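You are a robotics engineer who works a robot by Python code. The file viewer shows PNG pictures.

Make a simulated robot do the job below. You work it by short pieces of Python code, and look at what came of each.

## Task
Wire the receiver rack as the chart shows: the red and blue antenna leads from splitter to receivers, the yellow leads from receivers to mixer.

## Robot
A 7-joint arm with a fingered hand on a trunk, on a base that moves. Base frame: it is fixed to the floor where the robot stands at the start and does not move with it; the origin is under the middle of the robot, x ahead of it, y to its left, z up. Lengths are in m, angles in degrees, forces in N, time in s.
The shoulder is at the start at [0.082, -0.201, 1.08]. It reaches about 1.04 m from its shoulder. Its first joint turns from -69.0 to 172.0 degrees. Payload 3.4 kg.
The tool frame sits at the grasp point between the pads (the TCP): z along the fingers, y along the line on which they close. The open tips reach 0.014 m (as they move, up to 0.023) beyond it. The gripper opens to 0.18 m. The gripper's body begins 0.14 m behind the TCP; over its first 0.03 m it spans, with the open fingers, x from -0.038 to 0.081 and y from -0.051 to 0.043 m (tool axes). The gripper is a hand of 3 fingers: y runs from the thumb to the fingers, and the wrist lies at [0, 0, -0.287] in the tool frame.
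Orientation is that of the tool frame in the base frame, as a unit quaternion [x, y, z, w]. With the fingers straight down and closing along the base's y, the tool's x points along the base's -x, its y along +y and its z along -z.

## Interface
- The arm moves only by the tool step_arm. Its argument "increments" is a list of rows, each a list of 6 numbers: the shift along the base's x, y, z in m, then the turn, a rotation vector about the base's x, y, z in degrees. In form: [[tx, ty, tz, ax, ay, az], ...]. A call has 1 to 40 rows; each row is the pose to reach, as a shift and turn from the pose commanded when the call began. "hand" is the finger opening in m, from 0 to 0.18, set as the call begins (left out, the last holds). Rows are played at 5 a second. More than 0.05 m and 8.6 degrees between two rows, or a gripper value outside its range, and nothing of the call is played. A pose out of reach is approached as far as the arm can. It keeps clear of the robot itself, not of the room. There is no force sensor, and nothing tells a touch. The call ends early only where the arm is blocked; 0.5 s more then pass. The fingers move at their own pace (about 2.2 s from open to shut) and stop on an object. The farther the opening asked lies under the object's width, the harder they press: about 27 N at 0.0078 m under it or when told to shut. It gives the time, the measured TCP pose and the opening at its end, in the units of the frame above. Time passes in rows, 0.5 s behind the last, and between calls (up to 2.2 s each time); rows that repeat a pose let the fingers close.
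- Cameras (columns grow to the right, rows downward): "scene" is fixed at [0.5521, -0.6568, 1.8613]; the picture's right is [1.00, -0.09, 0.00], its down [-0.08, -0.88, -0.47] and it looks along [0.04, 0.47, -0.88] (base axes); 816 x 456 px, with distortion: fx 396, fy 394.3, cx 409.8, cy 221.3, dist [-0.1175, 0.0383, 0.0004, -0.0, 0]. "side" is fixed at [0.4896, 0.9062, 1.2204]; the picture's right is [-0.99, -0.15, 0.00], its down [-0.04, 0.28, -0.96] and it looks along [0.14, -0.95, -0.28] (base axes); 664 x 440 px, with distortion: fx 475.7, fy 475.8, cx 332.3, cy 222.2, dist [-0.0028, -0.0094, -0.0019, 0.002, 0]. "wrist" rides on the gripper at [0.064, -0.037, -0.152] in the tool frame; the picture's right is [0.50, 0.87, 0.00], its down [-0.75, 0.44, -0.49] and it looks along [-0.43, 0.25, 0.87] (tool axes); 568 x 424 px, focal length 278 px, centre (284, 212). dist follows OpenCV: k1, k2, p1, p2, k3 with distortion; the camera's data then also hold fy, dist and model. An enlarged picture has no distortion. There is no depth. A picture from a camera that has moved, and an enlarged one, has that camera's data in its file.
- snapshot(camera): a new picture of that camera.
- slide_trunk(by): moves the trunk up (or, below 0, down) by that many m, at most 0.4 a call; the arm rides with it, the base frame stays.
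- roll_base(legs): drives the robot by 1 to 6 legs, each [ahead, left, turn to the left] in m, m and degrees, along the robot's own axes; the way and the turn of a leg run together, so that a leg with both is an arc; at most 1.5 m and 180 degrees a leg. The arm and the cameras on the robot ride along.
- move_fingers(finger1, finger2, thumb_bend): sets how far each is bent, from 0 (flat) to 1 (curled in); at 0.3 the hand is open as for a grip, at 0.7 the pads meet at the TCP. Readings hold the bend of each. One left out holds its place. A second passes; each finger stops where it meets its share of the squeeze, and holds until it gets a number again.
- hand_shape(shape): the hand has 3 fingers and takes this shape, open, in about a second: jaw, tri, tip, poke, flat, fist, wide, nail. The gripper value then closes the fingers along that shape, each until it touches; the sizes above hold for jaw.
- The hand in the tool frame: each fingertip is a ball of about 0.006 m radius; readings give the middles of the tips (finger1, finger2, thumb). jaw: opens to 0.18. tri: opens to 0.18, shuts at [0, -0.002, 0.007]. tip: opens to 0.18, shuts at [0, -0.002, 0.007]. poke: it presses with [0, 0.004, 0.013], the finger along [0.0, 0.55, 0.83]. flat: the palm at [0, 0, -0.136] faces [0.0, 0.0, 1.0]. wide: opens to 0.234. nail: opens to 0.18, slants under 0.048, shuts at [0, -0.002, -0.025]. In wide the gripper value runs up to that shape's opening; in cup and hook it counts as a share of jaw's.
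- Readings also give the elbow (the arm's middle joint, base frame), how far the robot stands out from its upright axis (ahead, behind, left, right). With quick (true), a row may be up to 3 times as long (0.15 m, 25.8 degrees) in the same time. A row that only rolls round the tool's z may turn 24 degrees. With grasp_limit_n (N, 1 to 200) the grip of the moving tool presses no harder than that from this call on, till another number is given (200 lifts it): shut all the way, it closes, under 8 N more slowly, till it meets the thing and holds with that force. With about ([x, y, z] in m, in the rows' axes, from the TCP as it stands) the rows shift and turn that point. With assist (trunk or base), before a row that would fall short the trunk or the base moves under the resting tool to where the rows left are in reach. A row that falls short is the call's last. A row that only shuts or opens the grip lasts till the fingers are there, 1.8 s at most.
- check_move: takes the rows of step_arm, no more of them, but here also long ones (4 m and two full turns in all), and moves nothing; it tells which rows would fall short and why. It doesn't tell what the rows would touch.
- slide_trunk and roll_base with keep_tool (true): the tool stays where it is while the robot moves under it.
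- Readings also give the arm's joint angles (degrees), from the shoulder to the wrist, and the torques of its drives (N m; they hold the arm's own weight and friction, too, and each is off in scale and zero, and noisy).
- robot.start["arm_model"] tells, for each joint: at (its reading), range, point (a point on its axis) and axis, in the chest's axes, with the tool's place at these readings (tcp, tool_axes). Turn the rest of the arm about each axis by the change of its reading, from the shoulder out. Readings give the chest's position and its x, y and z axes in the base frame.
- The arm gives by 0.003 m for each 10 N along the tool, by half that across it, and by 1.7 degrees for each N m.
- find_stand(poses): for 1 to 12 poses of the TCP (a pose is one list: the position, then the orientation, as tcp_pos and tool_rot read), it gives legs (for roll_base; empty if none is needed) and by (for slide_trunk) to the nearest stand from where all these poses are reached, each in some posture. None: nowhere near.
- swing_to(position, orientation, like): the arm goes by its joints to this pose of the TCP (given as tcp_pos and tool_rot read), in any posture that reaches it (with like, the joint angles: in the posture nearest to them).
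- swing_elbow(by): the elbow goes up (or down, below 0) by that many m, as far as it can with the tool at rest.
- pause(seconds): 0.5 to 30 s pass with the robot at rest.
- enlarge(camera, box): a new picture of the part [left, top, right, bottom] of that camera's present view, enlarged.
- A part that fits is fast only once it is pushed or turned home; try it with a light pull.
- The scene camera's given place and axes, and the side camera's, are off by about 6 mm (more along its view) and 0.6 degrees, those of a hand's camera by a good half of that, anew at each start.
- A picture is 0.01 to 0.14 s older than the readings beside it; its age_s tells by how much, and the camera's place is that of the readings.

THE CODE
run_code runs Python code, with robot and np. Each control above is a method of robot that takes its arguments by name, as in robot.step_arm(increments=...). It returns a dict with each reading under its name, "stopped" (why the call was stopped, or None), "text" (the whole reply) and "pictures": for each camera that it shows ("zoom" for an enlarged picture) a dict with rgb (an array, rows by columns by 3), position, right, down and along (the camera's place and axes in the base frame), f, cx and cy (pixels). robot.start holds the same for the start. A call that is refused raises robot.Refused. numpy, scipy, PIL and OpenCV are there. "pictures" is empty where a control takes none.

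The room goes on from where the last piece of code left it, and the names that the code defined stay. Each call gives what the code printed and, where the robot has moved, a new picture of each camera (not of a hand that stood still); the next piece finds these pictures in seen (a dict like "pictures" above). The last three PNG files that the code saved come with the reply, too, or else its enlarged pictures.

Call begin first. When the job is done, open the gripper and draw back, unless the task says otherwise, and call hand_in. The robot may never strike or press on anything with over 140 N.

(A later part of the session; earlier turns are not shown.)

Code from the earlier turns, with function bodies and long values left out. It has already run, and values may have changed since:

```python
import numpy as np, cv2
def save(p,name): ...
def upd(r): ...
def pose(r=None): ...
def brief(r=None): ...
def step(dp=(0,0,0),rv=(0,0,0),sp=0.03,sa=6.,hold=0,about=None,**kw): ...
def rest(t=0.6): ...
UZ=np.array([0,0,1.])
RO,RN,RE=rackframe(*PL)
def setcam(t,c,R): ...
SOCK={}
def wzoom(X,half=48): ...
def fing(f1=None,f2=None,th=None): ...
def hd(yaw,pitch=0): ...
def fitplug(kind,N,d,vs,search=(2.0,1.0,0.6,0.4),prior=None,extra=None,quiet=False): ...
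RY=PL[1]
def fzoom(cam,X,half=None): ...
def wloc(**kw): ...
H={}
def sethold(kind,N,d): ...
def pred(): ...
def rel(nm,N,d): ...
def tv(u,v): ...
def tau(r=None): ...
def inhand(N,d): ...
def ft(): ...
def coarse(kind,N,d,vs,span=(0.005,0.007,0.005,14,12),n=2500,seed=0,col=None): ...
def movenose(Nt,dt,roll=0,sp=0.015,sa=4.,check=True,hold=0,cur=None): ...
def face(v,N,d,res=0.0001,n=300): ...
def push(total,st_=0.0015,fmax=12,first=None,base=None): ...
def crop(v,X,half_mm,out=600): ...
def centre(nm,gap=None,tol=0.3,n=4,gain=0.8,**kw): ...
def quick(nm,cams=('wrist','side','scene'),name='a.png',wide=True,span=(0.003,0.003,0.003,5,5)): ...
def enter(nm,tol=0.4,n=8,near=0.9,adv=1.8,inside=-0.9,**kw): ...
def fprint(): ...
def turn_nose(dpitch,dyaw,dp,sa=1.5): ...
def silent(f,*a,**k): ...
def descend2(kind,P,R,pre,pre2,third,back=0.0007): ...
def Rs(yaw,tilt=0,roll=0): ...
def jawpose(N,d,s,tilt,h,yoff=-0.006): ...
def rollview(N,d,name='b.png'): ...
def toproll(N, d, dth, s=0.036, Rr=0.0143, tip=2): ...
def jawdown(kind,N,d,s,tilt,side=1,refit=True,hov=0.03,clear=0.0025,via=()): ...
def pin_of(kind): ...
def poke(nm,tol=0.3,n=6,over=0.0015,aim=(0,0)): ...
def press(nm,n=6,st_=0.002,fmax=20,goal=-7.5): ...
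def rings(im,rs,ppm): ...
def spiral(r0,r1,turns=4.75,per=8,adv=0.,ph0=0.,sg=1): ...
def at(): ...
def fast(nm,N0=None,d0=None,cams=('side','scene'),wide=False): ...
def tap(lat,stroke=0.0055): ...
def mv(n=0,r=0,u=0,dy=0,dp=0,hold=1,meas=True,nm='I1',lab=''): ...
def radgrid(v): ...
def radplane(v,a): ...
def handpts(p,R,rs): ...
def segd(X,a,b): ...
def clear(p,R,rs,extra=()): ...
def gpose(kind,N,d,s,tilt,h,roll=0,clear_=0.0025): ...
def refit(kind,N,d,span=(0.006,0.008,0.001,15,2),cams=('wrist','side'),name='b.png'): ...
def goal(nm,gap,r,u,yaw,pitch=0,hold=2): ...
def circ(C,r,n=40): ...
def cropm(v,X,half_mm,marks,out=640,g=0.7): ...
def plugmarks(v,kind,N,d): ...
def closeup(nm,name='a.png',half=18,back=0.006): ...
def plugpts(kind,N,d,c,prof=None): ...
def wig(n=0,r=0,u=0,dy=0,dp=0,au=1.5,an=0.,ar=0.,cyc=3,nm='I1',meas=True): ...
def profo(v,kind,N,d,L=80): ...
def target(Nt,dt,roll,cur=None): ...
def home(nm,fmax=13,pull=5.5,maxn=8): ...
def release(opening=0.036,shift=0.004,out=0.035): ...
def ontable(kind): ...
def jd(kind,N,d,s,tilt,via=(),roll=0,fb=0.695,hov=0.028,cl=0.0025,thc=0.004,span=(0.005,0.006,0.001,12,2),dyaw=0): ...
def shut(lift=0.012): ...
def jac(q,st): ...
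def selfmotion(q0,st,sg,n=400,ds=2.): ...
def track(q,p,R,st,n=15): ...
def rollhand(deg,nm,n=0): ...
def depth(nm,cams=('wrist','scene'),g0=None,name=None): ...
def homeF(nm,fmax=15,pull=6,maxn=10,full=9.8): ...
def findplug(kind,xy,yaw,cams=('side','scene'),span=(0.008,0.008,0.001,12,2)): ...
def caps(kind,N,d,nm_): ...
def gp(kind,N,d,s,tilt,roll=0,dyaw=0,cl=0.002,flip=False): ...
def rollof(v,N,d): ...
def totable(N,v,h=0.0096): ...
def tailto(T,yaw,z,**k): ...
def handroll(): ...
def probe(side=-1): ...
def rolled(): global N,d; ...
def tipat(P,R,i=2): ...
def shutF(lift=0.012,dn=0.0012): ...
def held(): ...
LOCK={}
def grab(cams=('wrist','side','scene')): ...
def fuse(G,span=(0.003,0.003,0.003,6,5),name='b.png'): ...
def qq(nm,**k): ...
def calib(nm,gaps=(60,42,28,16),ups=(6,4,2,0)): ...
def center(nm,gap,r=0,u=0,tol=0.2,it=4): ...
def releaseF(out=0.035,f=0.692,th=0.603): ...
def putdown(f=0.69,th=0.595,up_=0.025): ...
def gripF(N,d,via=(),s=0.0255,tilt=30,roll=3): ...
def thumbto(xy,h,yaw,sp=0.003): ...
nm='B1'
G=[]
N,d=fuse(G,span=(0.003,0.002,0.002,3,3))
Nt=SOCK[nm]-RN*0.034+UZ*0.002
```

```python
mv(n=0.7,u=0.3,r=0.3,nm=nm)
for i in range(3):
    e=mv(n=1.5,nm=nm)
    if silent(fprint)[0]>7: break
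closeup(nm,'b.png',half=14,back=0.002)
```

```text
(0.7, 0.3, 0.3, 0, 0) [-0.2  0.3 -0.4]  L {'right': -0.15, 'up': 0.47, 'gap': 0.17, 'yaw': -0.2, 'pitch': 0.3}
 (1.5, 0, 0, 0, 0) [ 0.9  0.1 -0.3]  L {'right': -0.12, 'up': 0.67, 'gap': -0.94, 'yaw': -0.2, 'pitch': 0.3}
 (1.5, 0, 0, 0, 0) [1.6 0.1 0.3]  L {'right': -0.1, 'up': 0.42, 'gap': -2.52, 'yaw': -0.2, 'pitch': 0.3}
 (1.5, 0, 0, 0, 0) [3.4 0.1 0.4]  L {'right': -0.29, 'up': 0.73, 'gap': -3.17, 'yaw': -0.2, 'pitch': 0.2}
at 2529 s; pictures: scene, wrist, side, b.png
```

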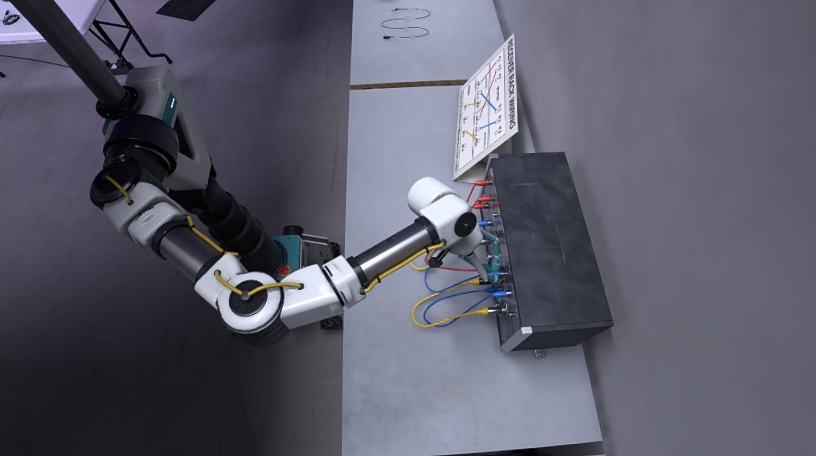

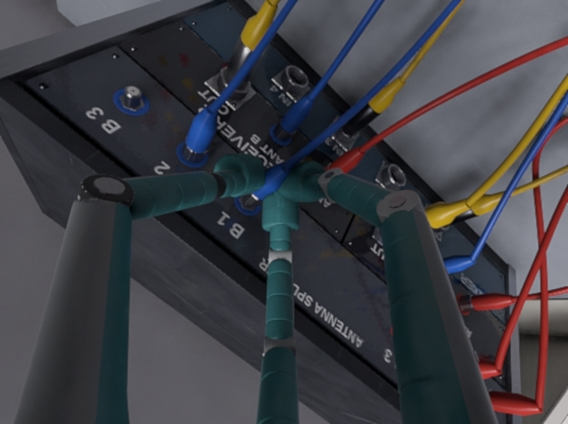

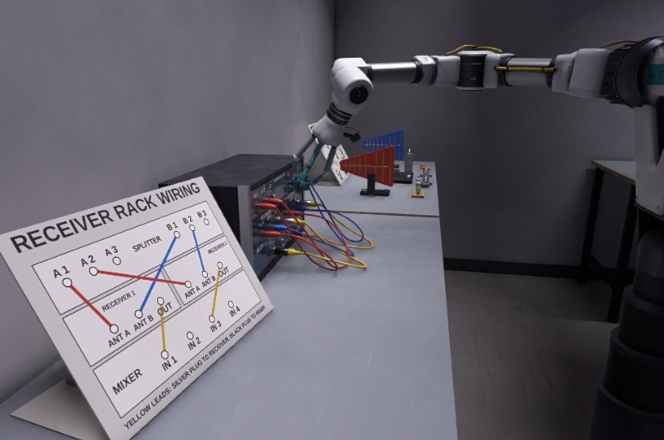

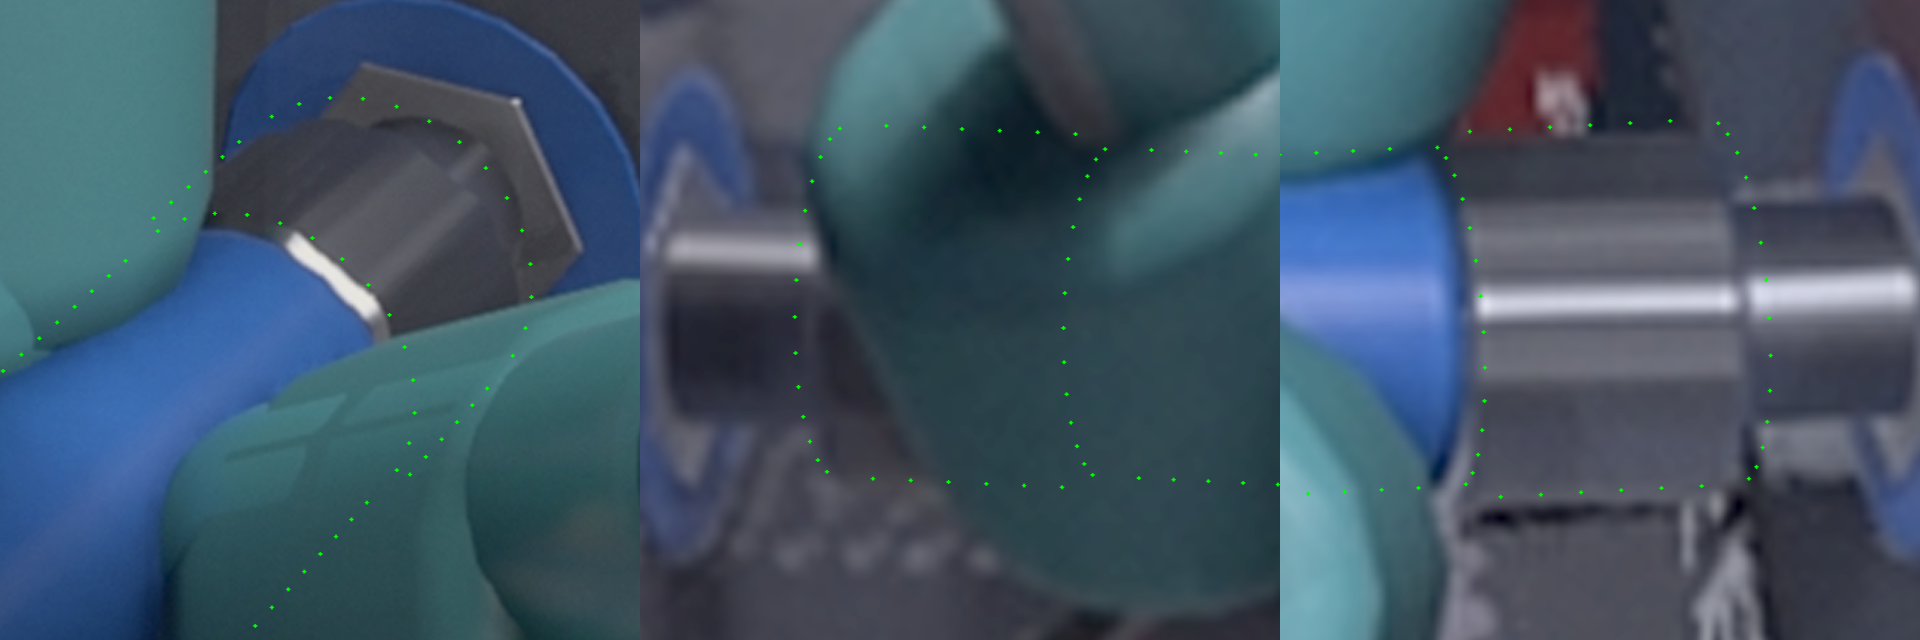

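```python
LOCK['on']=False
mv(n=0.5,u=-0.5,nm=nm,meas=False)
ok=homeF(nm,fmax=15.2,full=9.5);print(ok)
```

```text
(0.5, 0, -0.5, 0, 0) [4.6 0.1 1. ]
 (2, 0, 0, 0, 0) [5.8 0.3 0.6]
 (2, 0, 0, 0, 0) [8.3 1.  1.4]
 (2, 0, 0, 0, 0) [8.3 0.5 2.2]
 (2, 0, 0, 0, 0) [10.6  1.1  2.5]
 (2, 0, 0, 0, 0) [11.1  0.8  2.9]
 (2, 0, 0, 0, 0) [12.7  0.7  2. ]
 (2, 0, 0, 0, 0) [13.2  1.9  3. ]
 (2, 0, 0, 0, 0) [12.4  2.   3.3]
 (2, 0, 0, 0, 0) [15.1  1.8  3.5]
 (2, 0, 0, 0, 0) [18.3  1.4  5. ]
pressed depth 9.33 {'rack': -2.6, 'B1': 0.7, 'B2': 11.6, 'B2c': 19.0}
 (np.float64(-7.604198623683236), 0, 0, 0, 0) [3.2 0.2 2.9]
 (-0.9, 0, 0, 0, 0) [ 0.9 -0.1  1.6]
 (-0.9, 0, 0, 0, 0) [ 0.1 -1.2  2.7]
 (-0.9, 0, 0, 0, 0) [-1.7 -2.1  2.1]
 (-0.9, 0, 0, 0, 0) [-1.8 -2.   2.4]
 (-0.9, 0, 0, 0, 0) [-4.2 -2.5  1.6]
 (-0.9, 0, 0, 0, 0) [-5.3 -2.5  1.6]
pulled depth 9.01 NOT SURE
 (np.float64(2.477034252471137), 0, 0, 0, 0) [-0.6 -1.6  2.6]
False
at 2545 s; pictures: scene, wrist, side, b.png
```

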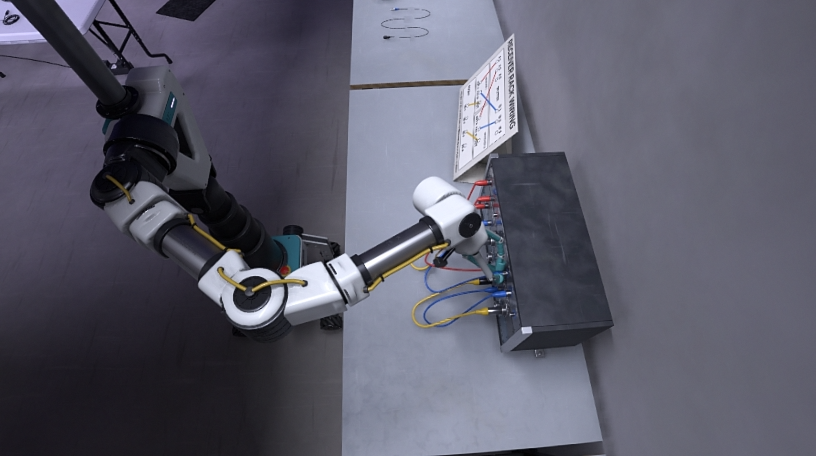

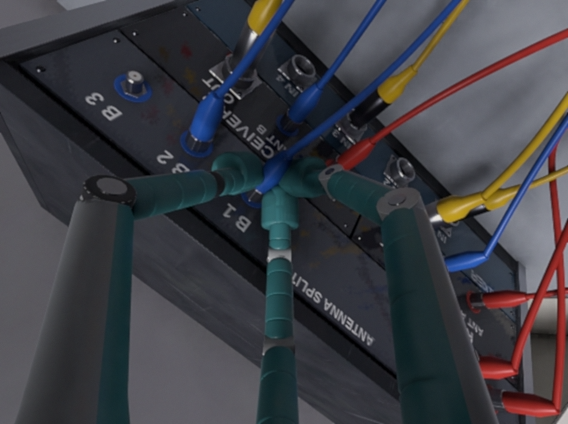

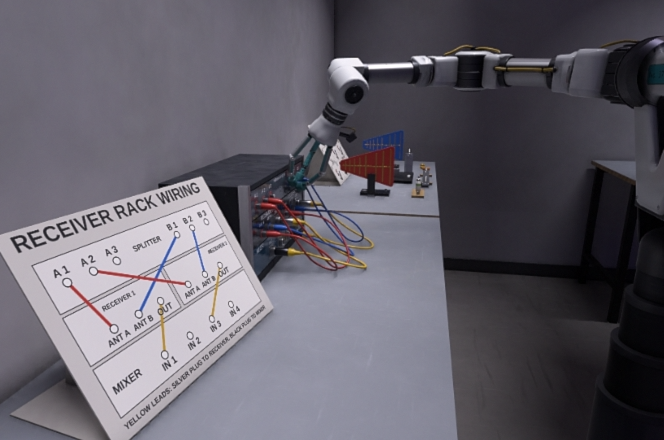

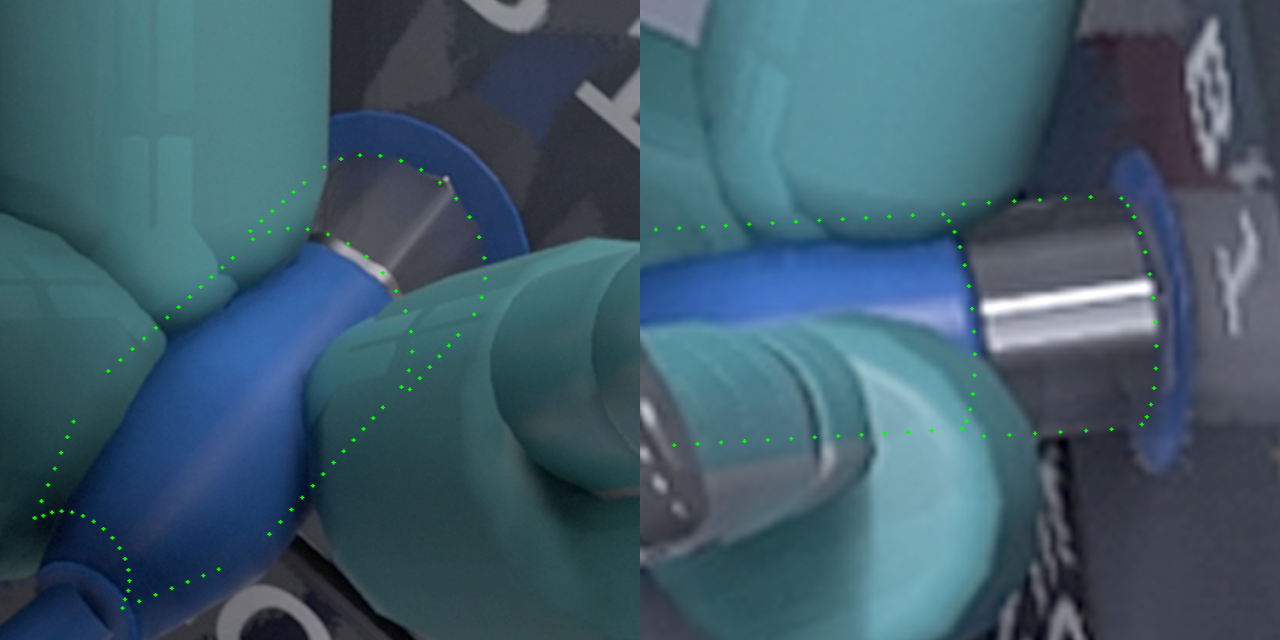

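```python
rest();ft();print(clear(*pose(),(0.003,0.005,0.018)),clear(*pose(),(0.008,0.008,0.027)))
print(fast(nm,cams=('side','scene')));inhand(*H['last']);fprint()
```

```text
t 2545.7 [0.7, 0.71, 0.64] [[4.7, 3.4, 9.0], [-3.1, 1.1, 6.9], [0.0, -17.6, 6.3]] pair 21.7 h [179.7 185.8 189.5]
{'rack': 1.5, 'B1': 3.2, 'B2': 14.0, 'B2c': 19.8} {'rack': -0.6, 'B1': 4.2, 'B2': 7.8, 'B2c': 14.2}
{'right': np.float64(0.53), 'up': np.float64(-0.18), 'gap': np.float64(-8.98), 'yaw': np.float64(-4.2), 'pitch': np.float64(3.0), 'inl': 18}
  tips (s,left,up) f1 [25.7, 10.3, -2.1] f2 [19.6, 10.4, 3.7] th [19.7, -8.2, 7.4] rel tilt 28.3 t 2545.7
   F(back,right,up) [-0.5 -2.   2.4] [[0.0047, 0.0034, 0.009], [0.0, -0.0176, 0.0063]]
at 2546 s; pictures: scene, wrist, side, 7374_zoom.png, 7375_zoom.png
```

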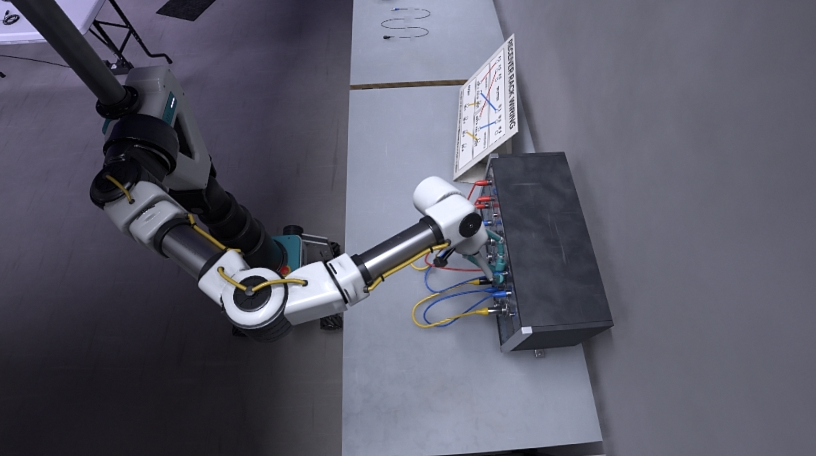

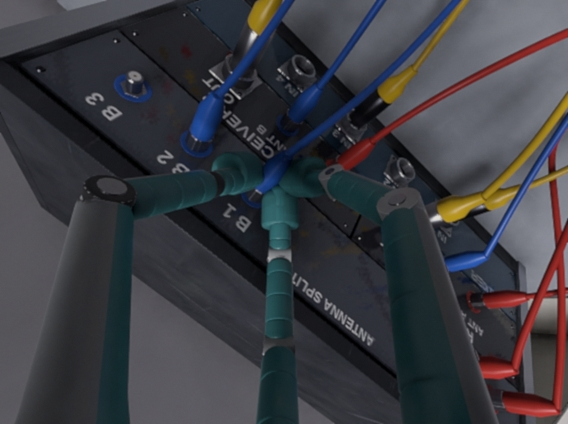

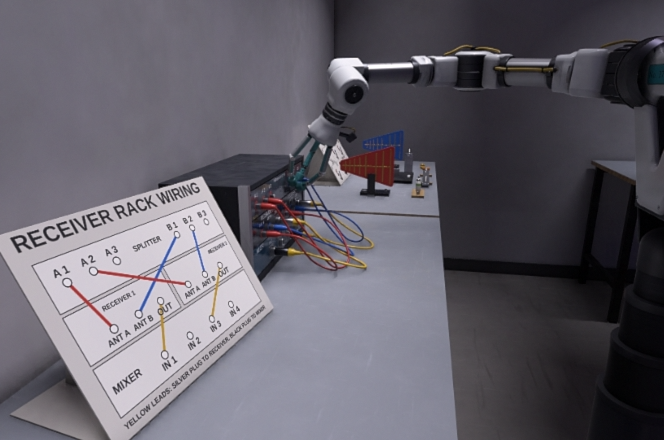

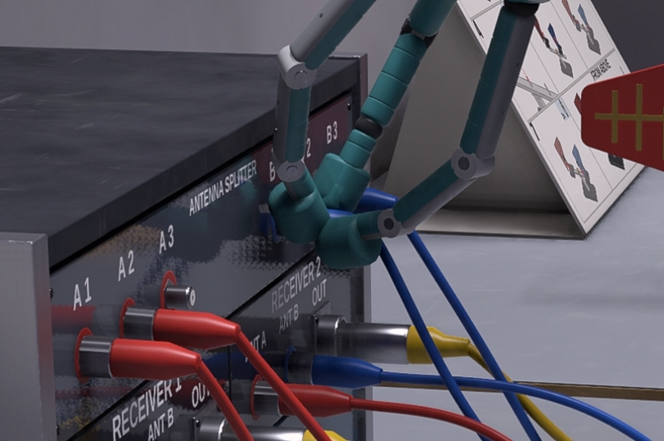

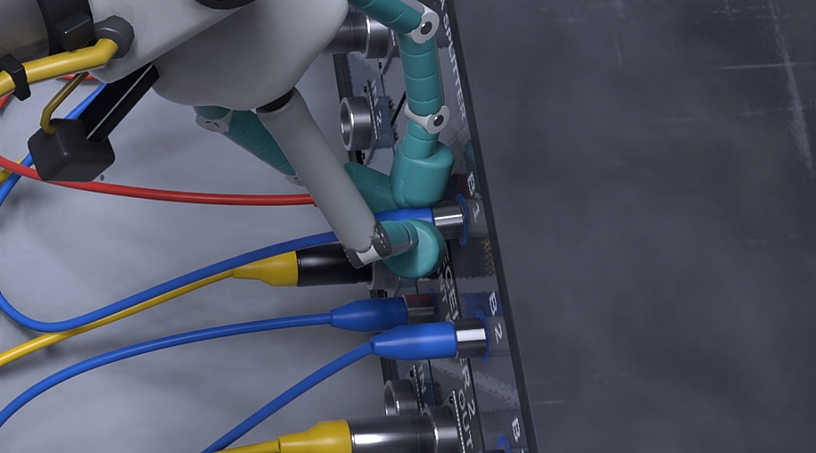

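```python
upd(robot.move_fingers(thumb_bend=0.603));ft();fprint();p,R=pose()
step(R[:,1]*0.002,sp=0.001,hold=1);fprint()
step(-RN*0.005,sp=0.002,hold=1);fprint()
fing(0.695,0.695,0.603);ft();fprint();rest()
print(depth(nm,cams=('wrist','scene'),name='b.png'),fast(nm,cams=('scene','side')));inhand(*H['last'])
```

```text
t 2546.8 [0.7, 0.71, 0.6] [[5.0, 0.4, 7.7], [-2.9, -0.5, 6.2], [-0.2, -29.1, 6.5]] pair 30.0 h [179.6 184.9 190.5]
   F(back,right,up) [ 0.1 -3.3  0.3] [[0.005, 0.0004, 0.0077], [-0.0002, -0.0291, 0.0065]]
   F(back,right,up) [ 0.1 -2.4  0.6] [[0.005, 0.0004, 0.0077], [-0.0002, -0.0291, 0.0065]]
   F(back,right,up) [-2.6 -2.5 -0.4] [[0.0033, 0.0006, 0.0082], [-0.0002, -0.0291, 0.0065]]
  t 2549.6 [0.69, 0.69, 0.6] [[7.9, 3.7, 7.2], [-7.4, 4.7, 8.3], [-0.2, -29.1, 6.5]] pair 33.8 h [177.3 183.3 189.9]
   F(back,right,up) [-0.3  0.1 -0.2] [[0.0079, 0.0037, 0.0072], [-0.0002, -0.0291, 0.0065]]
9.45 {'right': np.float64(0.04), 'up': np.float64(0.48), 'gap': np.float64(-9.49), 'yaw': np.float64(4.4), 'pitch': np.float64(4.8), 'inl': 44}
  tips (s,left,up) f1 [31.4, 14.3, -3.8] f2 [17.1, 16.9, 1.1] th [23.8, -16.3, 8.1] rel tilt 24.6 t 2550.2
at 2550 s; pictures: scene, wrist, side, b.png
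```

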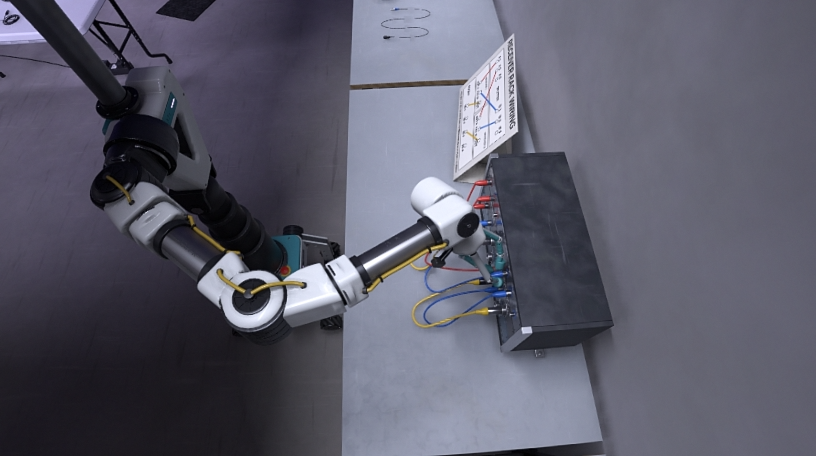

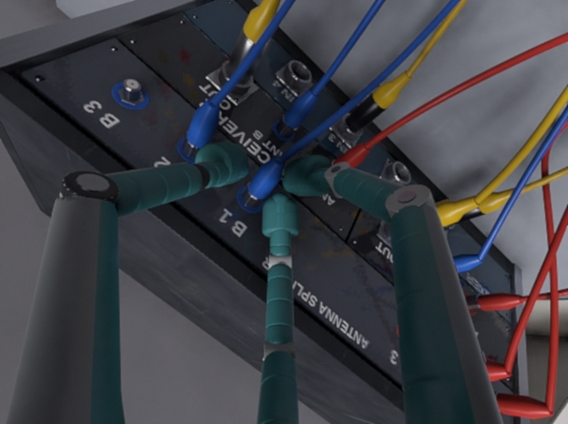

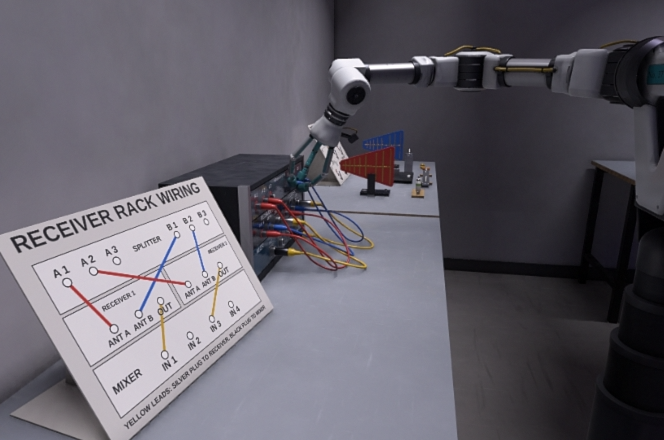

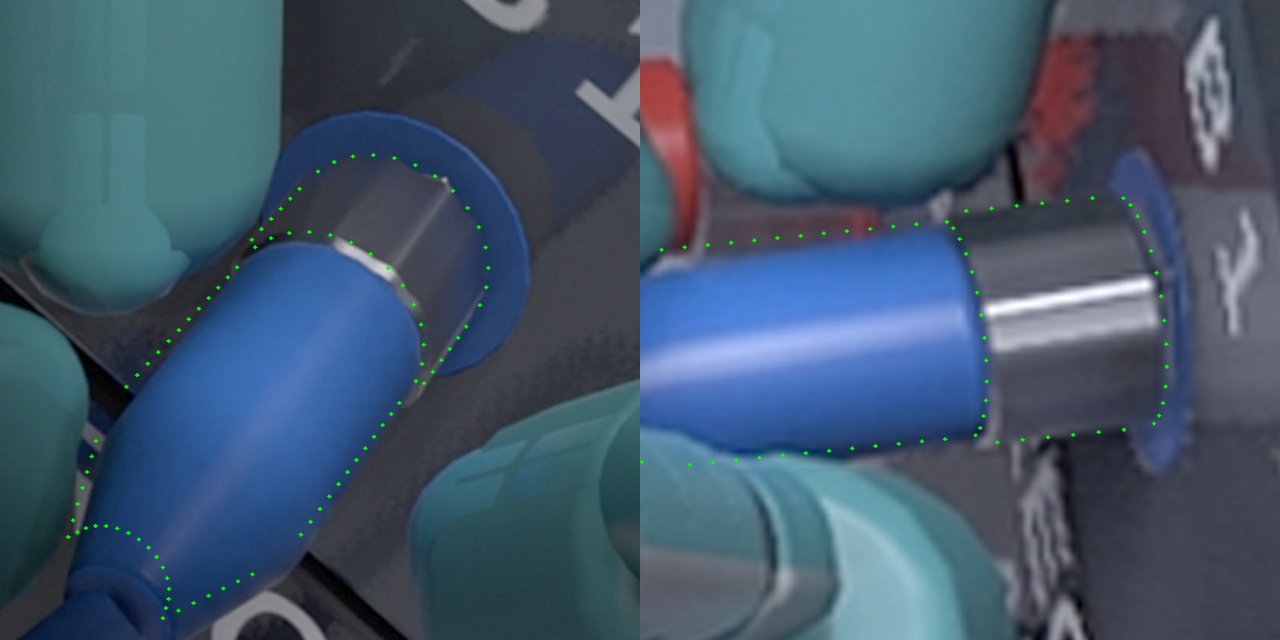

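```python
def free(nm,cams=('wrist','scene','side'),p0=3,y0=2,g=9.5,name='b.png',span=(0.001,0.0005,0.0005,4,4)):
    S=SOCK[nm];kind='X' if (nm[0]=='I' or nm[-1]=='O') else 'F';d=hd(RY+y0,p0);N=S+RN*g*1e-3;ctr=N-d*0.018
    vs=[setcam(wzoom(ctr,64),*wloc(quiet=True)[0]) if c=='wrist' else fzoom(c,ctr) for c in cams]
    N,d=coarse(kind,N,d,vs,span,n=1200)
    N,d=fitplug(kind,N,d,vs,search=(1,0.6,0.4));H['vs']=vs;H['last']=(N,d);sethold(kind,N,d)
    if name: save(np.hstack([cropm(v,N-d*0.018,30,plugmarks(v,kind,N,d)) for v in vs]),name)
    print({a:float(b) for a,b in rel(nm,N,d).items()});return N,d
N,d=free(nm,cams=('wrist','scene'),p0=6,y0=2);inhand(N,d);print(handroll())
```

```text
fit N [ 0.7991 -0.3406  0.9632] yaw,pitch [2.6 3. ] sd [0.11 0.06 0.13 0.14 0.34] n [62, 26] inl 84
{'right': -0.34, 'up': -0.13, 'gap': -9.65, 'yaw': 5.0, 'pitch': 3.0}
  tips (s,left,up) f1 [31.3, 14.3, -4.2] f2 [17.1, 16.7, 1.1] th [24.4, -16.4, 8.0] rel tilt 26.2 t 2550.2
-14.4
at 2550 s; pictures: b.png
```

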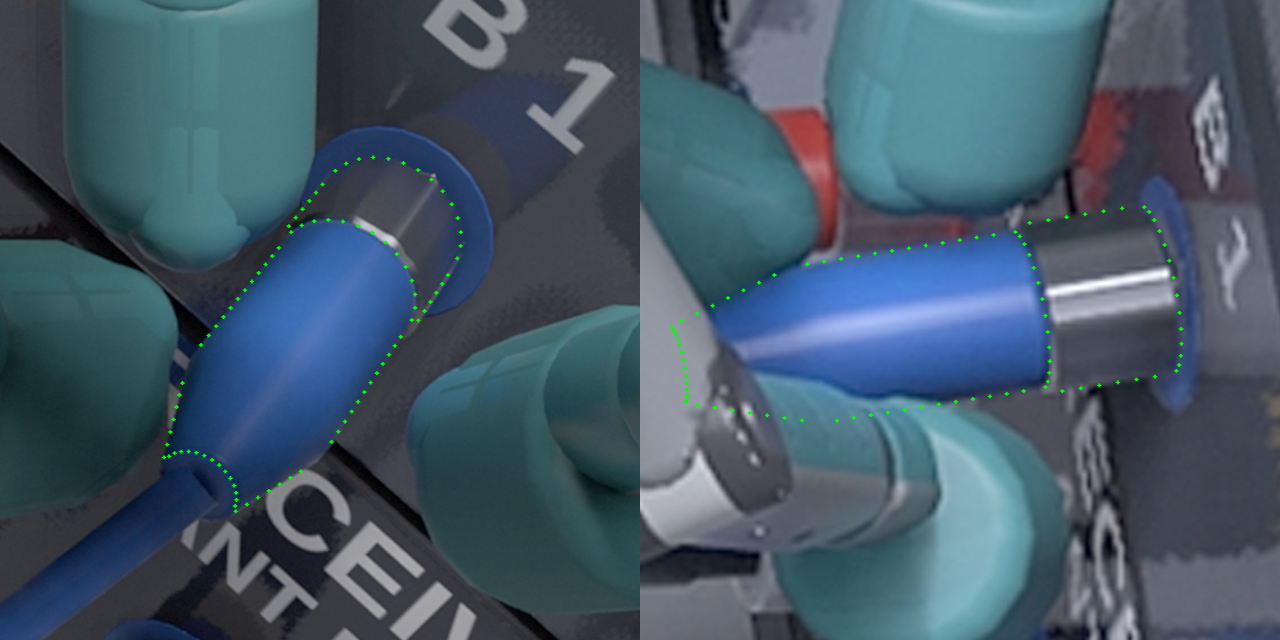

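```python
Np,dp=N.copy(),d.copy()
def virt():
    rest(0.5);c,R=wloc(quiet=True)[0];return c+R@LOCK['N'],R@LOCK['d']
for it in range(2):
    Nv,dv=virt();p,R=pose()
    zt=R[:,2]-dp*(R[:,2]@dp);zt/=np.linalg.norm(zt)
    Nt=Np-dp*0.002+zt*0.0012
    print('virt',{a:float(b) for a,b in rel(nm,Nv,dv).items()},'want',{a:float(b) for a,b in rel(nm,Nt,dp).items()},clear(*target(Nt,dp,0,cur=(Nv,dv)),(0.008,0.008,0.029)))
    if it==0:
        movenose(Nt,dp,sp=0.0015,sa=1.5,hold=2,cur=(Nv,dv));fprint()
N,d=free(nm,cams=('wrist','scene'),p0=3,y0=5);inhand(N,d)
```

```text
virt {'right': -0.55, 'up': -0.21, 'gap': -9.4, 'yaw': -0.2, 'pitch': 0.3} want {'right': 0.12, 'up': -1.39, 'gap': -7.74, 'yaw': 5.0, 'pitch': 3.0} {'B2': 1.4, 'B1': 5.0, 'rack': 6.6, 'B2c': 7.5}
   F(back,right,up) [0.5 0.2 1.1] [[0.0079, 0.0037, 0.0072], [-0.0002, -0.0291, 0.0065]]
virt {'right': -1.01, 'up': -1.3, 'gap': -7.39, 'yaw': 5.0, 'pitch': 2.9} want {'right': 0.07, 'up': -1.41, 'gap': -7.74, 'yaw': 5.0, 'pitch': 3.0} {'B2': 1.4, 'B1': 5.3, 'rack': 7.2, 'B2c': 7.3}
fit N [ 0.799  -0.3407  0.9636] yaw,pitch [2.3 4.2] sd [0.07 0.06 0.11 0.14 0.19] n [54, 43] inl 96
{'right': -0.2, 'up': 0.25, 'gap': -9.52, 'yaw': 4.7, 'pitch': 4.2}
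  tips (s,left,up) f1 [34.8, 11.9, -6.2] f2 [21.0, 15.6, -0.5] th [25.2, -18.1, 6.1] rel tilt 28.8 t 2552.9
at 2553 s; pictures: scene, wrist, side, b.png
```

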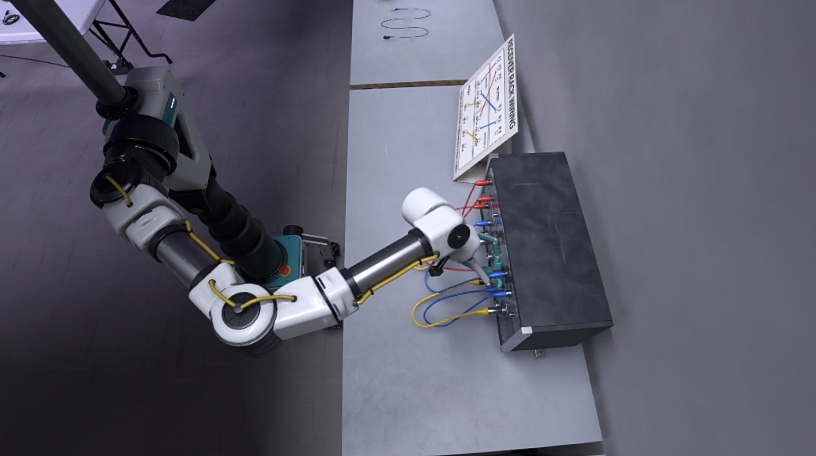

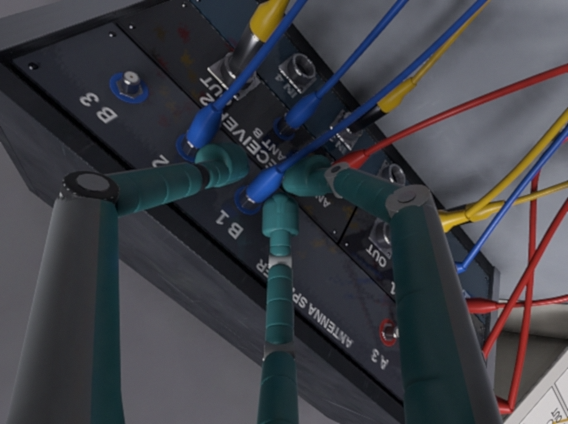

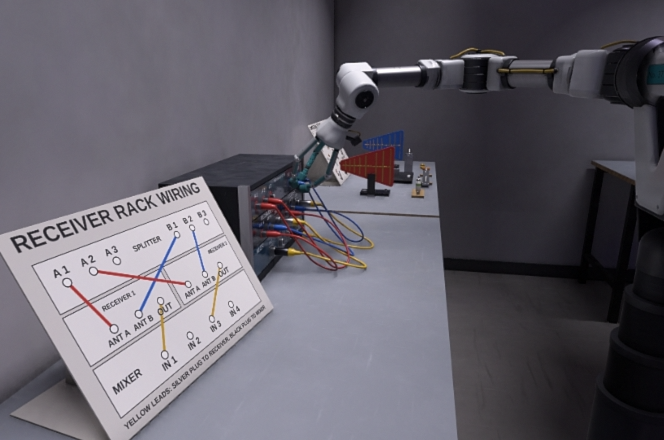

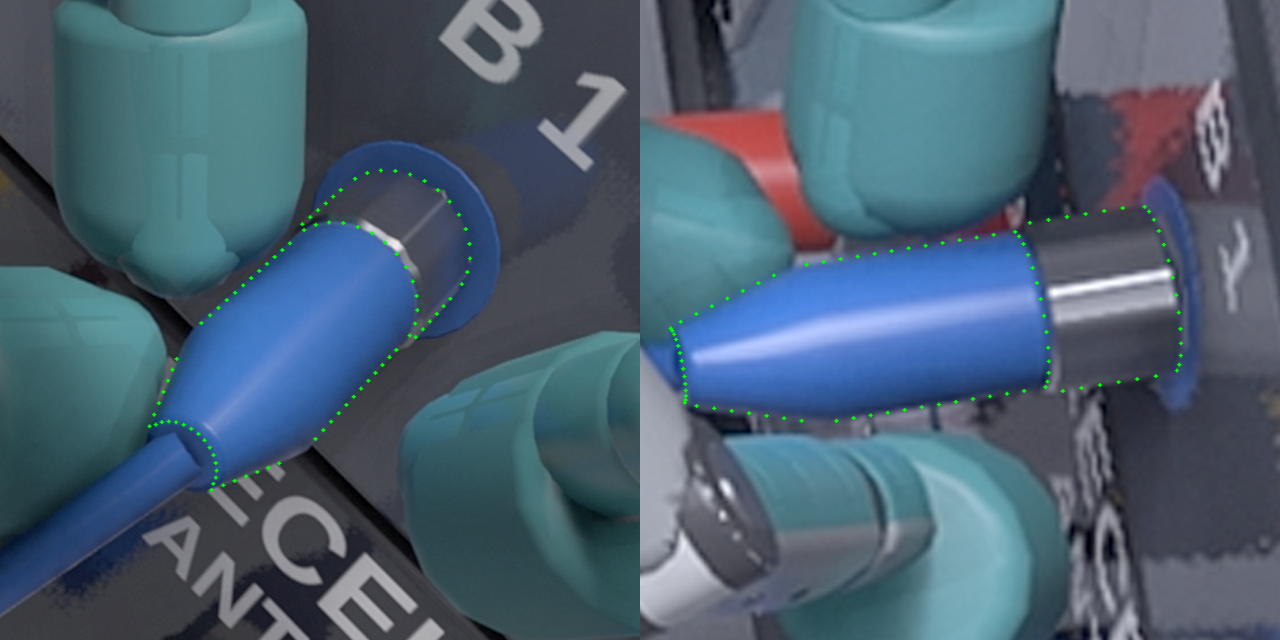

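```python
step(RE*0.0009-UZ*0.0004,sp=0.001,hold=1);H['t0']=tau()
fing(0.706,0.706,0.615);ft();fprint()
upd(robot.step_arm(increments=[[0,0,0,0,0,0]]*7,hand=0.0));ft();fprint();rest()
N,d=free(nm,cams=('wrist','scene'),p0=4,y0=4,name='a.png');inhand(N,d)
```

```text
t 2554.8 [0.7, 0.7, 0.61] [[4.8, 3.6, 7.2], [-6.0, 3.2, 7.6], [0.2, -26.9, 6.7]] pair 30.8 h [176.  181.3 186.5]
   F(back,right,up) [ 0.3 -0.8 -1.5] [[0.0048, 0.0036, 0.0072], [0.0002, -0.0269, 0.0067]]
  t 2556.4 [0.71, 0.71, 0.64] [[4.0, 2.7, 5.8], [-2.8, 1.8, 7.4], [0.0, -18.0, 6.3]] pair 21.1 h [178.1 180.5 185. ]
   F(back,right,up) [-1.7  0.4  0.2] [[0.004, 0.0027, 0.0058], [0.0, -0.018, 0.0063]]
fit N [ 0.7988 -0.3405  0.9639] yaw,pitch [2.7 4.3] sd [0.07 0.09 0.14 0.22 0.36] n [20, 30] inl 48
{'right': -0.42, 'up': 0.59, 'gap': -9.27, 'yaw': 5.1, 'pitch': 4.3}
  tips (s,left,up) f1 [31.6, 10.8, -3.6] f2 [24.8, 10.9, -1.7] th [26.2, -8.5, 2.9] rel tilt 28.7 t 2557.0
at 2557 s; pictures: scene, wrist, side, a.png
```

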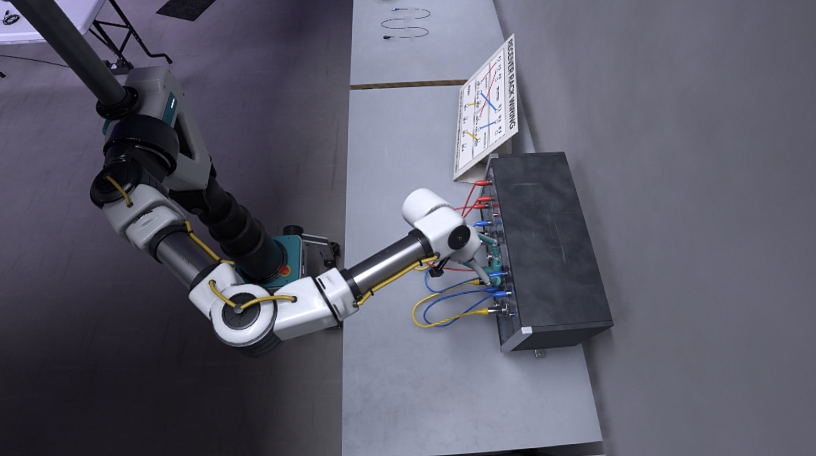

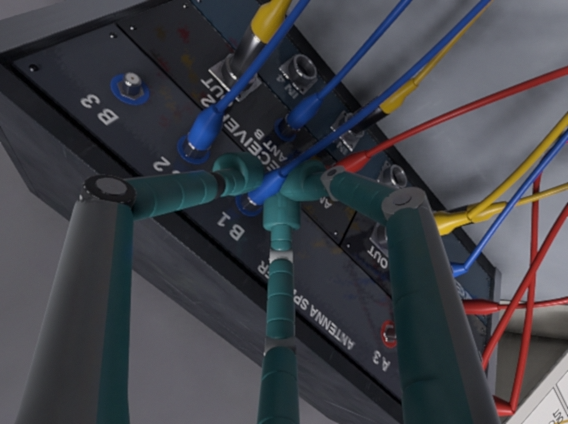

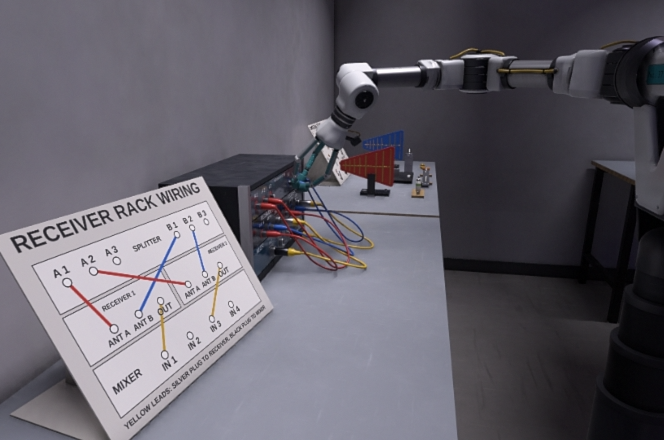

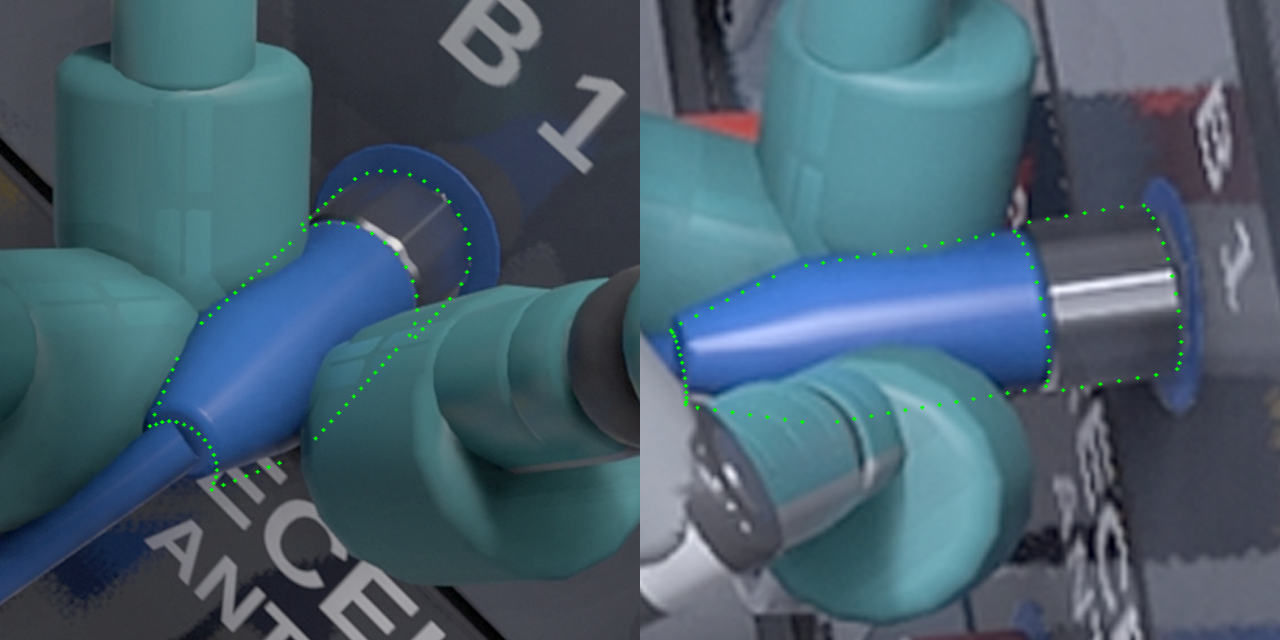

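```python
N,d=H['last'];d=hd(RY+4.0,3.0);N=SOCK[nm]+RN*0.0096
movenose(SOCK[nm]+RN*0.0110,hd(RY,0),sp=0.001,sa=1.0,hold=2,cur=(N,d));fprint();rest()
N,d=free(nm,cams=('wrist','scene'),p0=0.5,y0=0.5,g=9.8,name='a.png',span=(0.001,0.0004,0.0004,3,3));inhand(N,d)
```

```text
F(back,right,up) [ 3.   1.2 -0. ] [[0.004, 0.0027, 0.0058], [0.0007, -0.0167, 0.0045]]
fit N [ 0.7989 -0.3409  0.9634] yaw,pitch [-2.   0.8] sd [0.07 0.08 0.14 0.28 0.5 ] n [25, 26] inl 54
{'right': -0.07, 'up': 0.06, 'gap': -9.45, 'yaw': 0.4, 'pitch': 0.8}
  tips (s,left,up) f1 [32.5, 10.5, -3.9] f2 [25.7, 10.7, -1.9] th [28.5, -7.3, 3.5] rel tilt 29.5 t 2559.5
at 2560 s; pictures: scene, wrist, side, a.png
```

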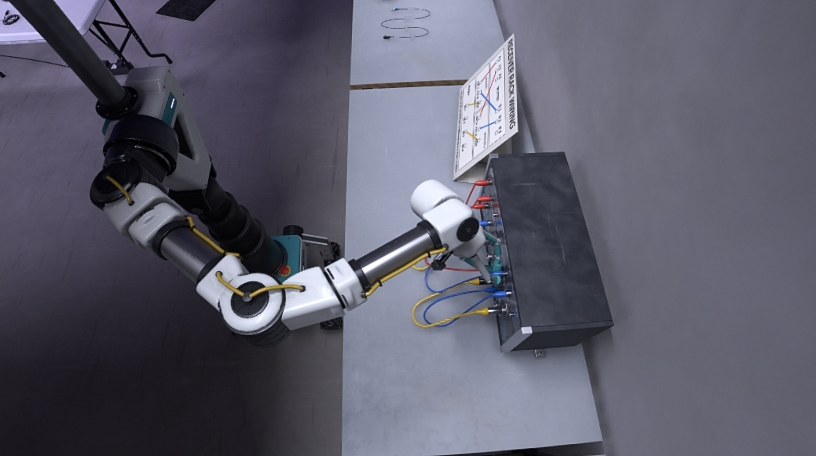

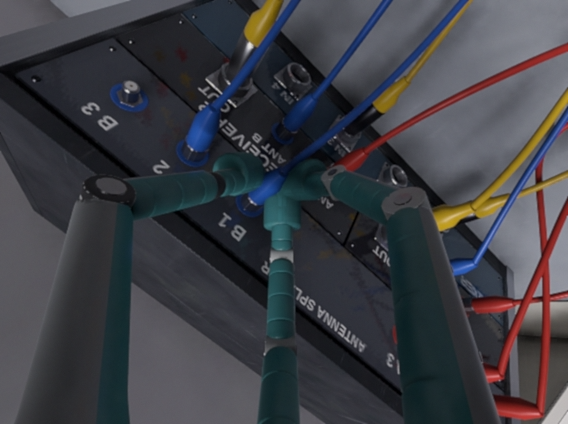

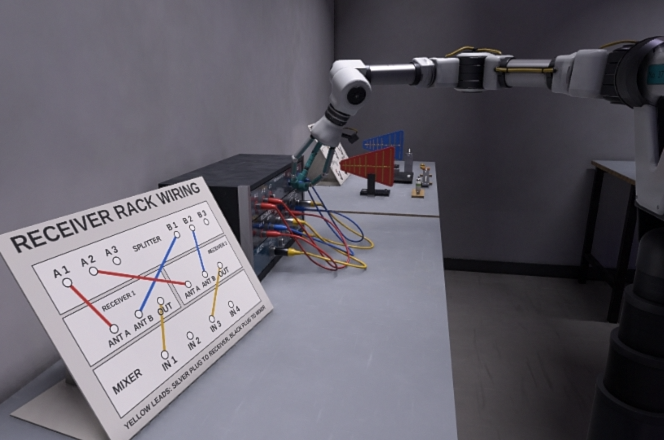

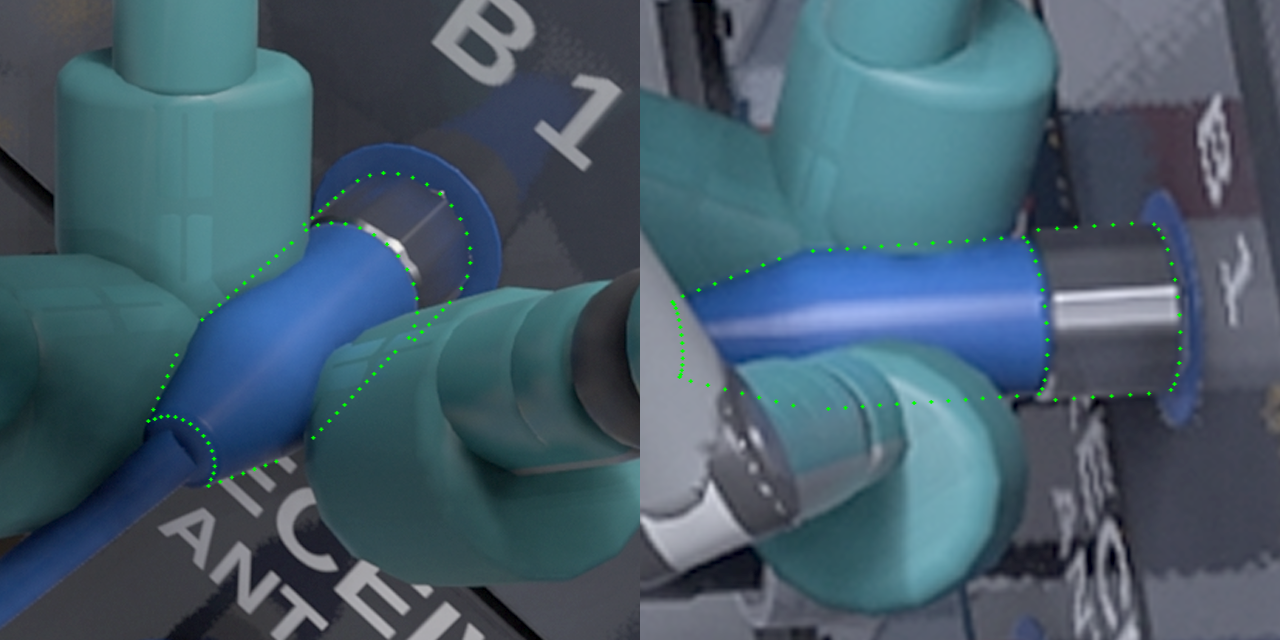

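```python
ok=homeF(nm,fmax=14,full=9.5,maxn=6);print(ok)
```

```text
(2, 0, 0, 0, 0) [ 5.7  2.  -0. ]
 (2, 0, 0, 0, 0) [9.5 2.  0.9]
 (2, 0, 0, 0, 0) [11.4  2.5  0.1]
 (2, 0, 0, 0, 0) [18.   3.   1.9]
pressed depth 10.19 {'B1': 3.6, 'rack': 4.6, 'B2': 10.0, 'B2c': 15.3}
 (np.float64(-7.504427043069583), 0, 0, 0, 0) [ 2.5  1.3 -1.1]
 (-0.9, 0, 0, 0, 0) [-0.4  0.3 -2.1]
 (-0.9, 0, 0, 0, 0) [-3.4 -0.2 -2.2]
 (-0.9, 0, 0, 0, 0) [-6.2 -0.5 -2.2]
pulled depth 10.93 HOLDS
 (np.float64(2.822771226380927), 0, 0, 0, 0) [-0.2  1.3  0.7]
True
at 2567 s; pictures: scene, wrist, side, b.png
```

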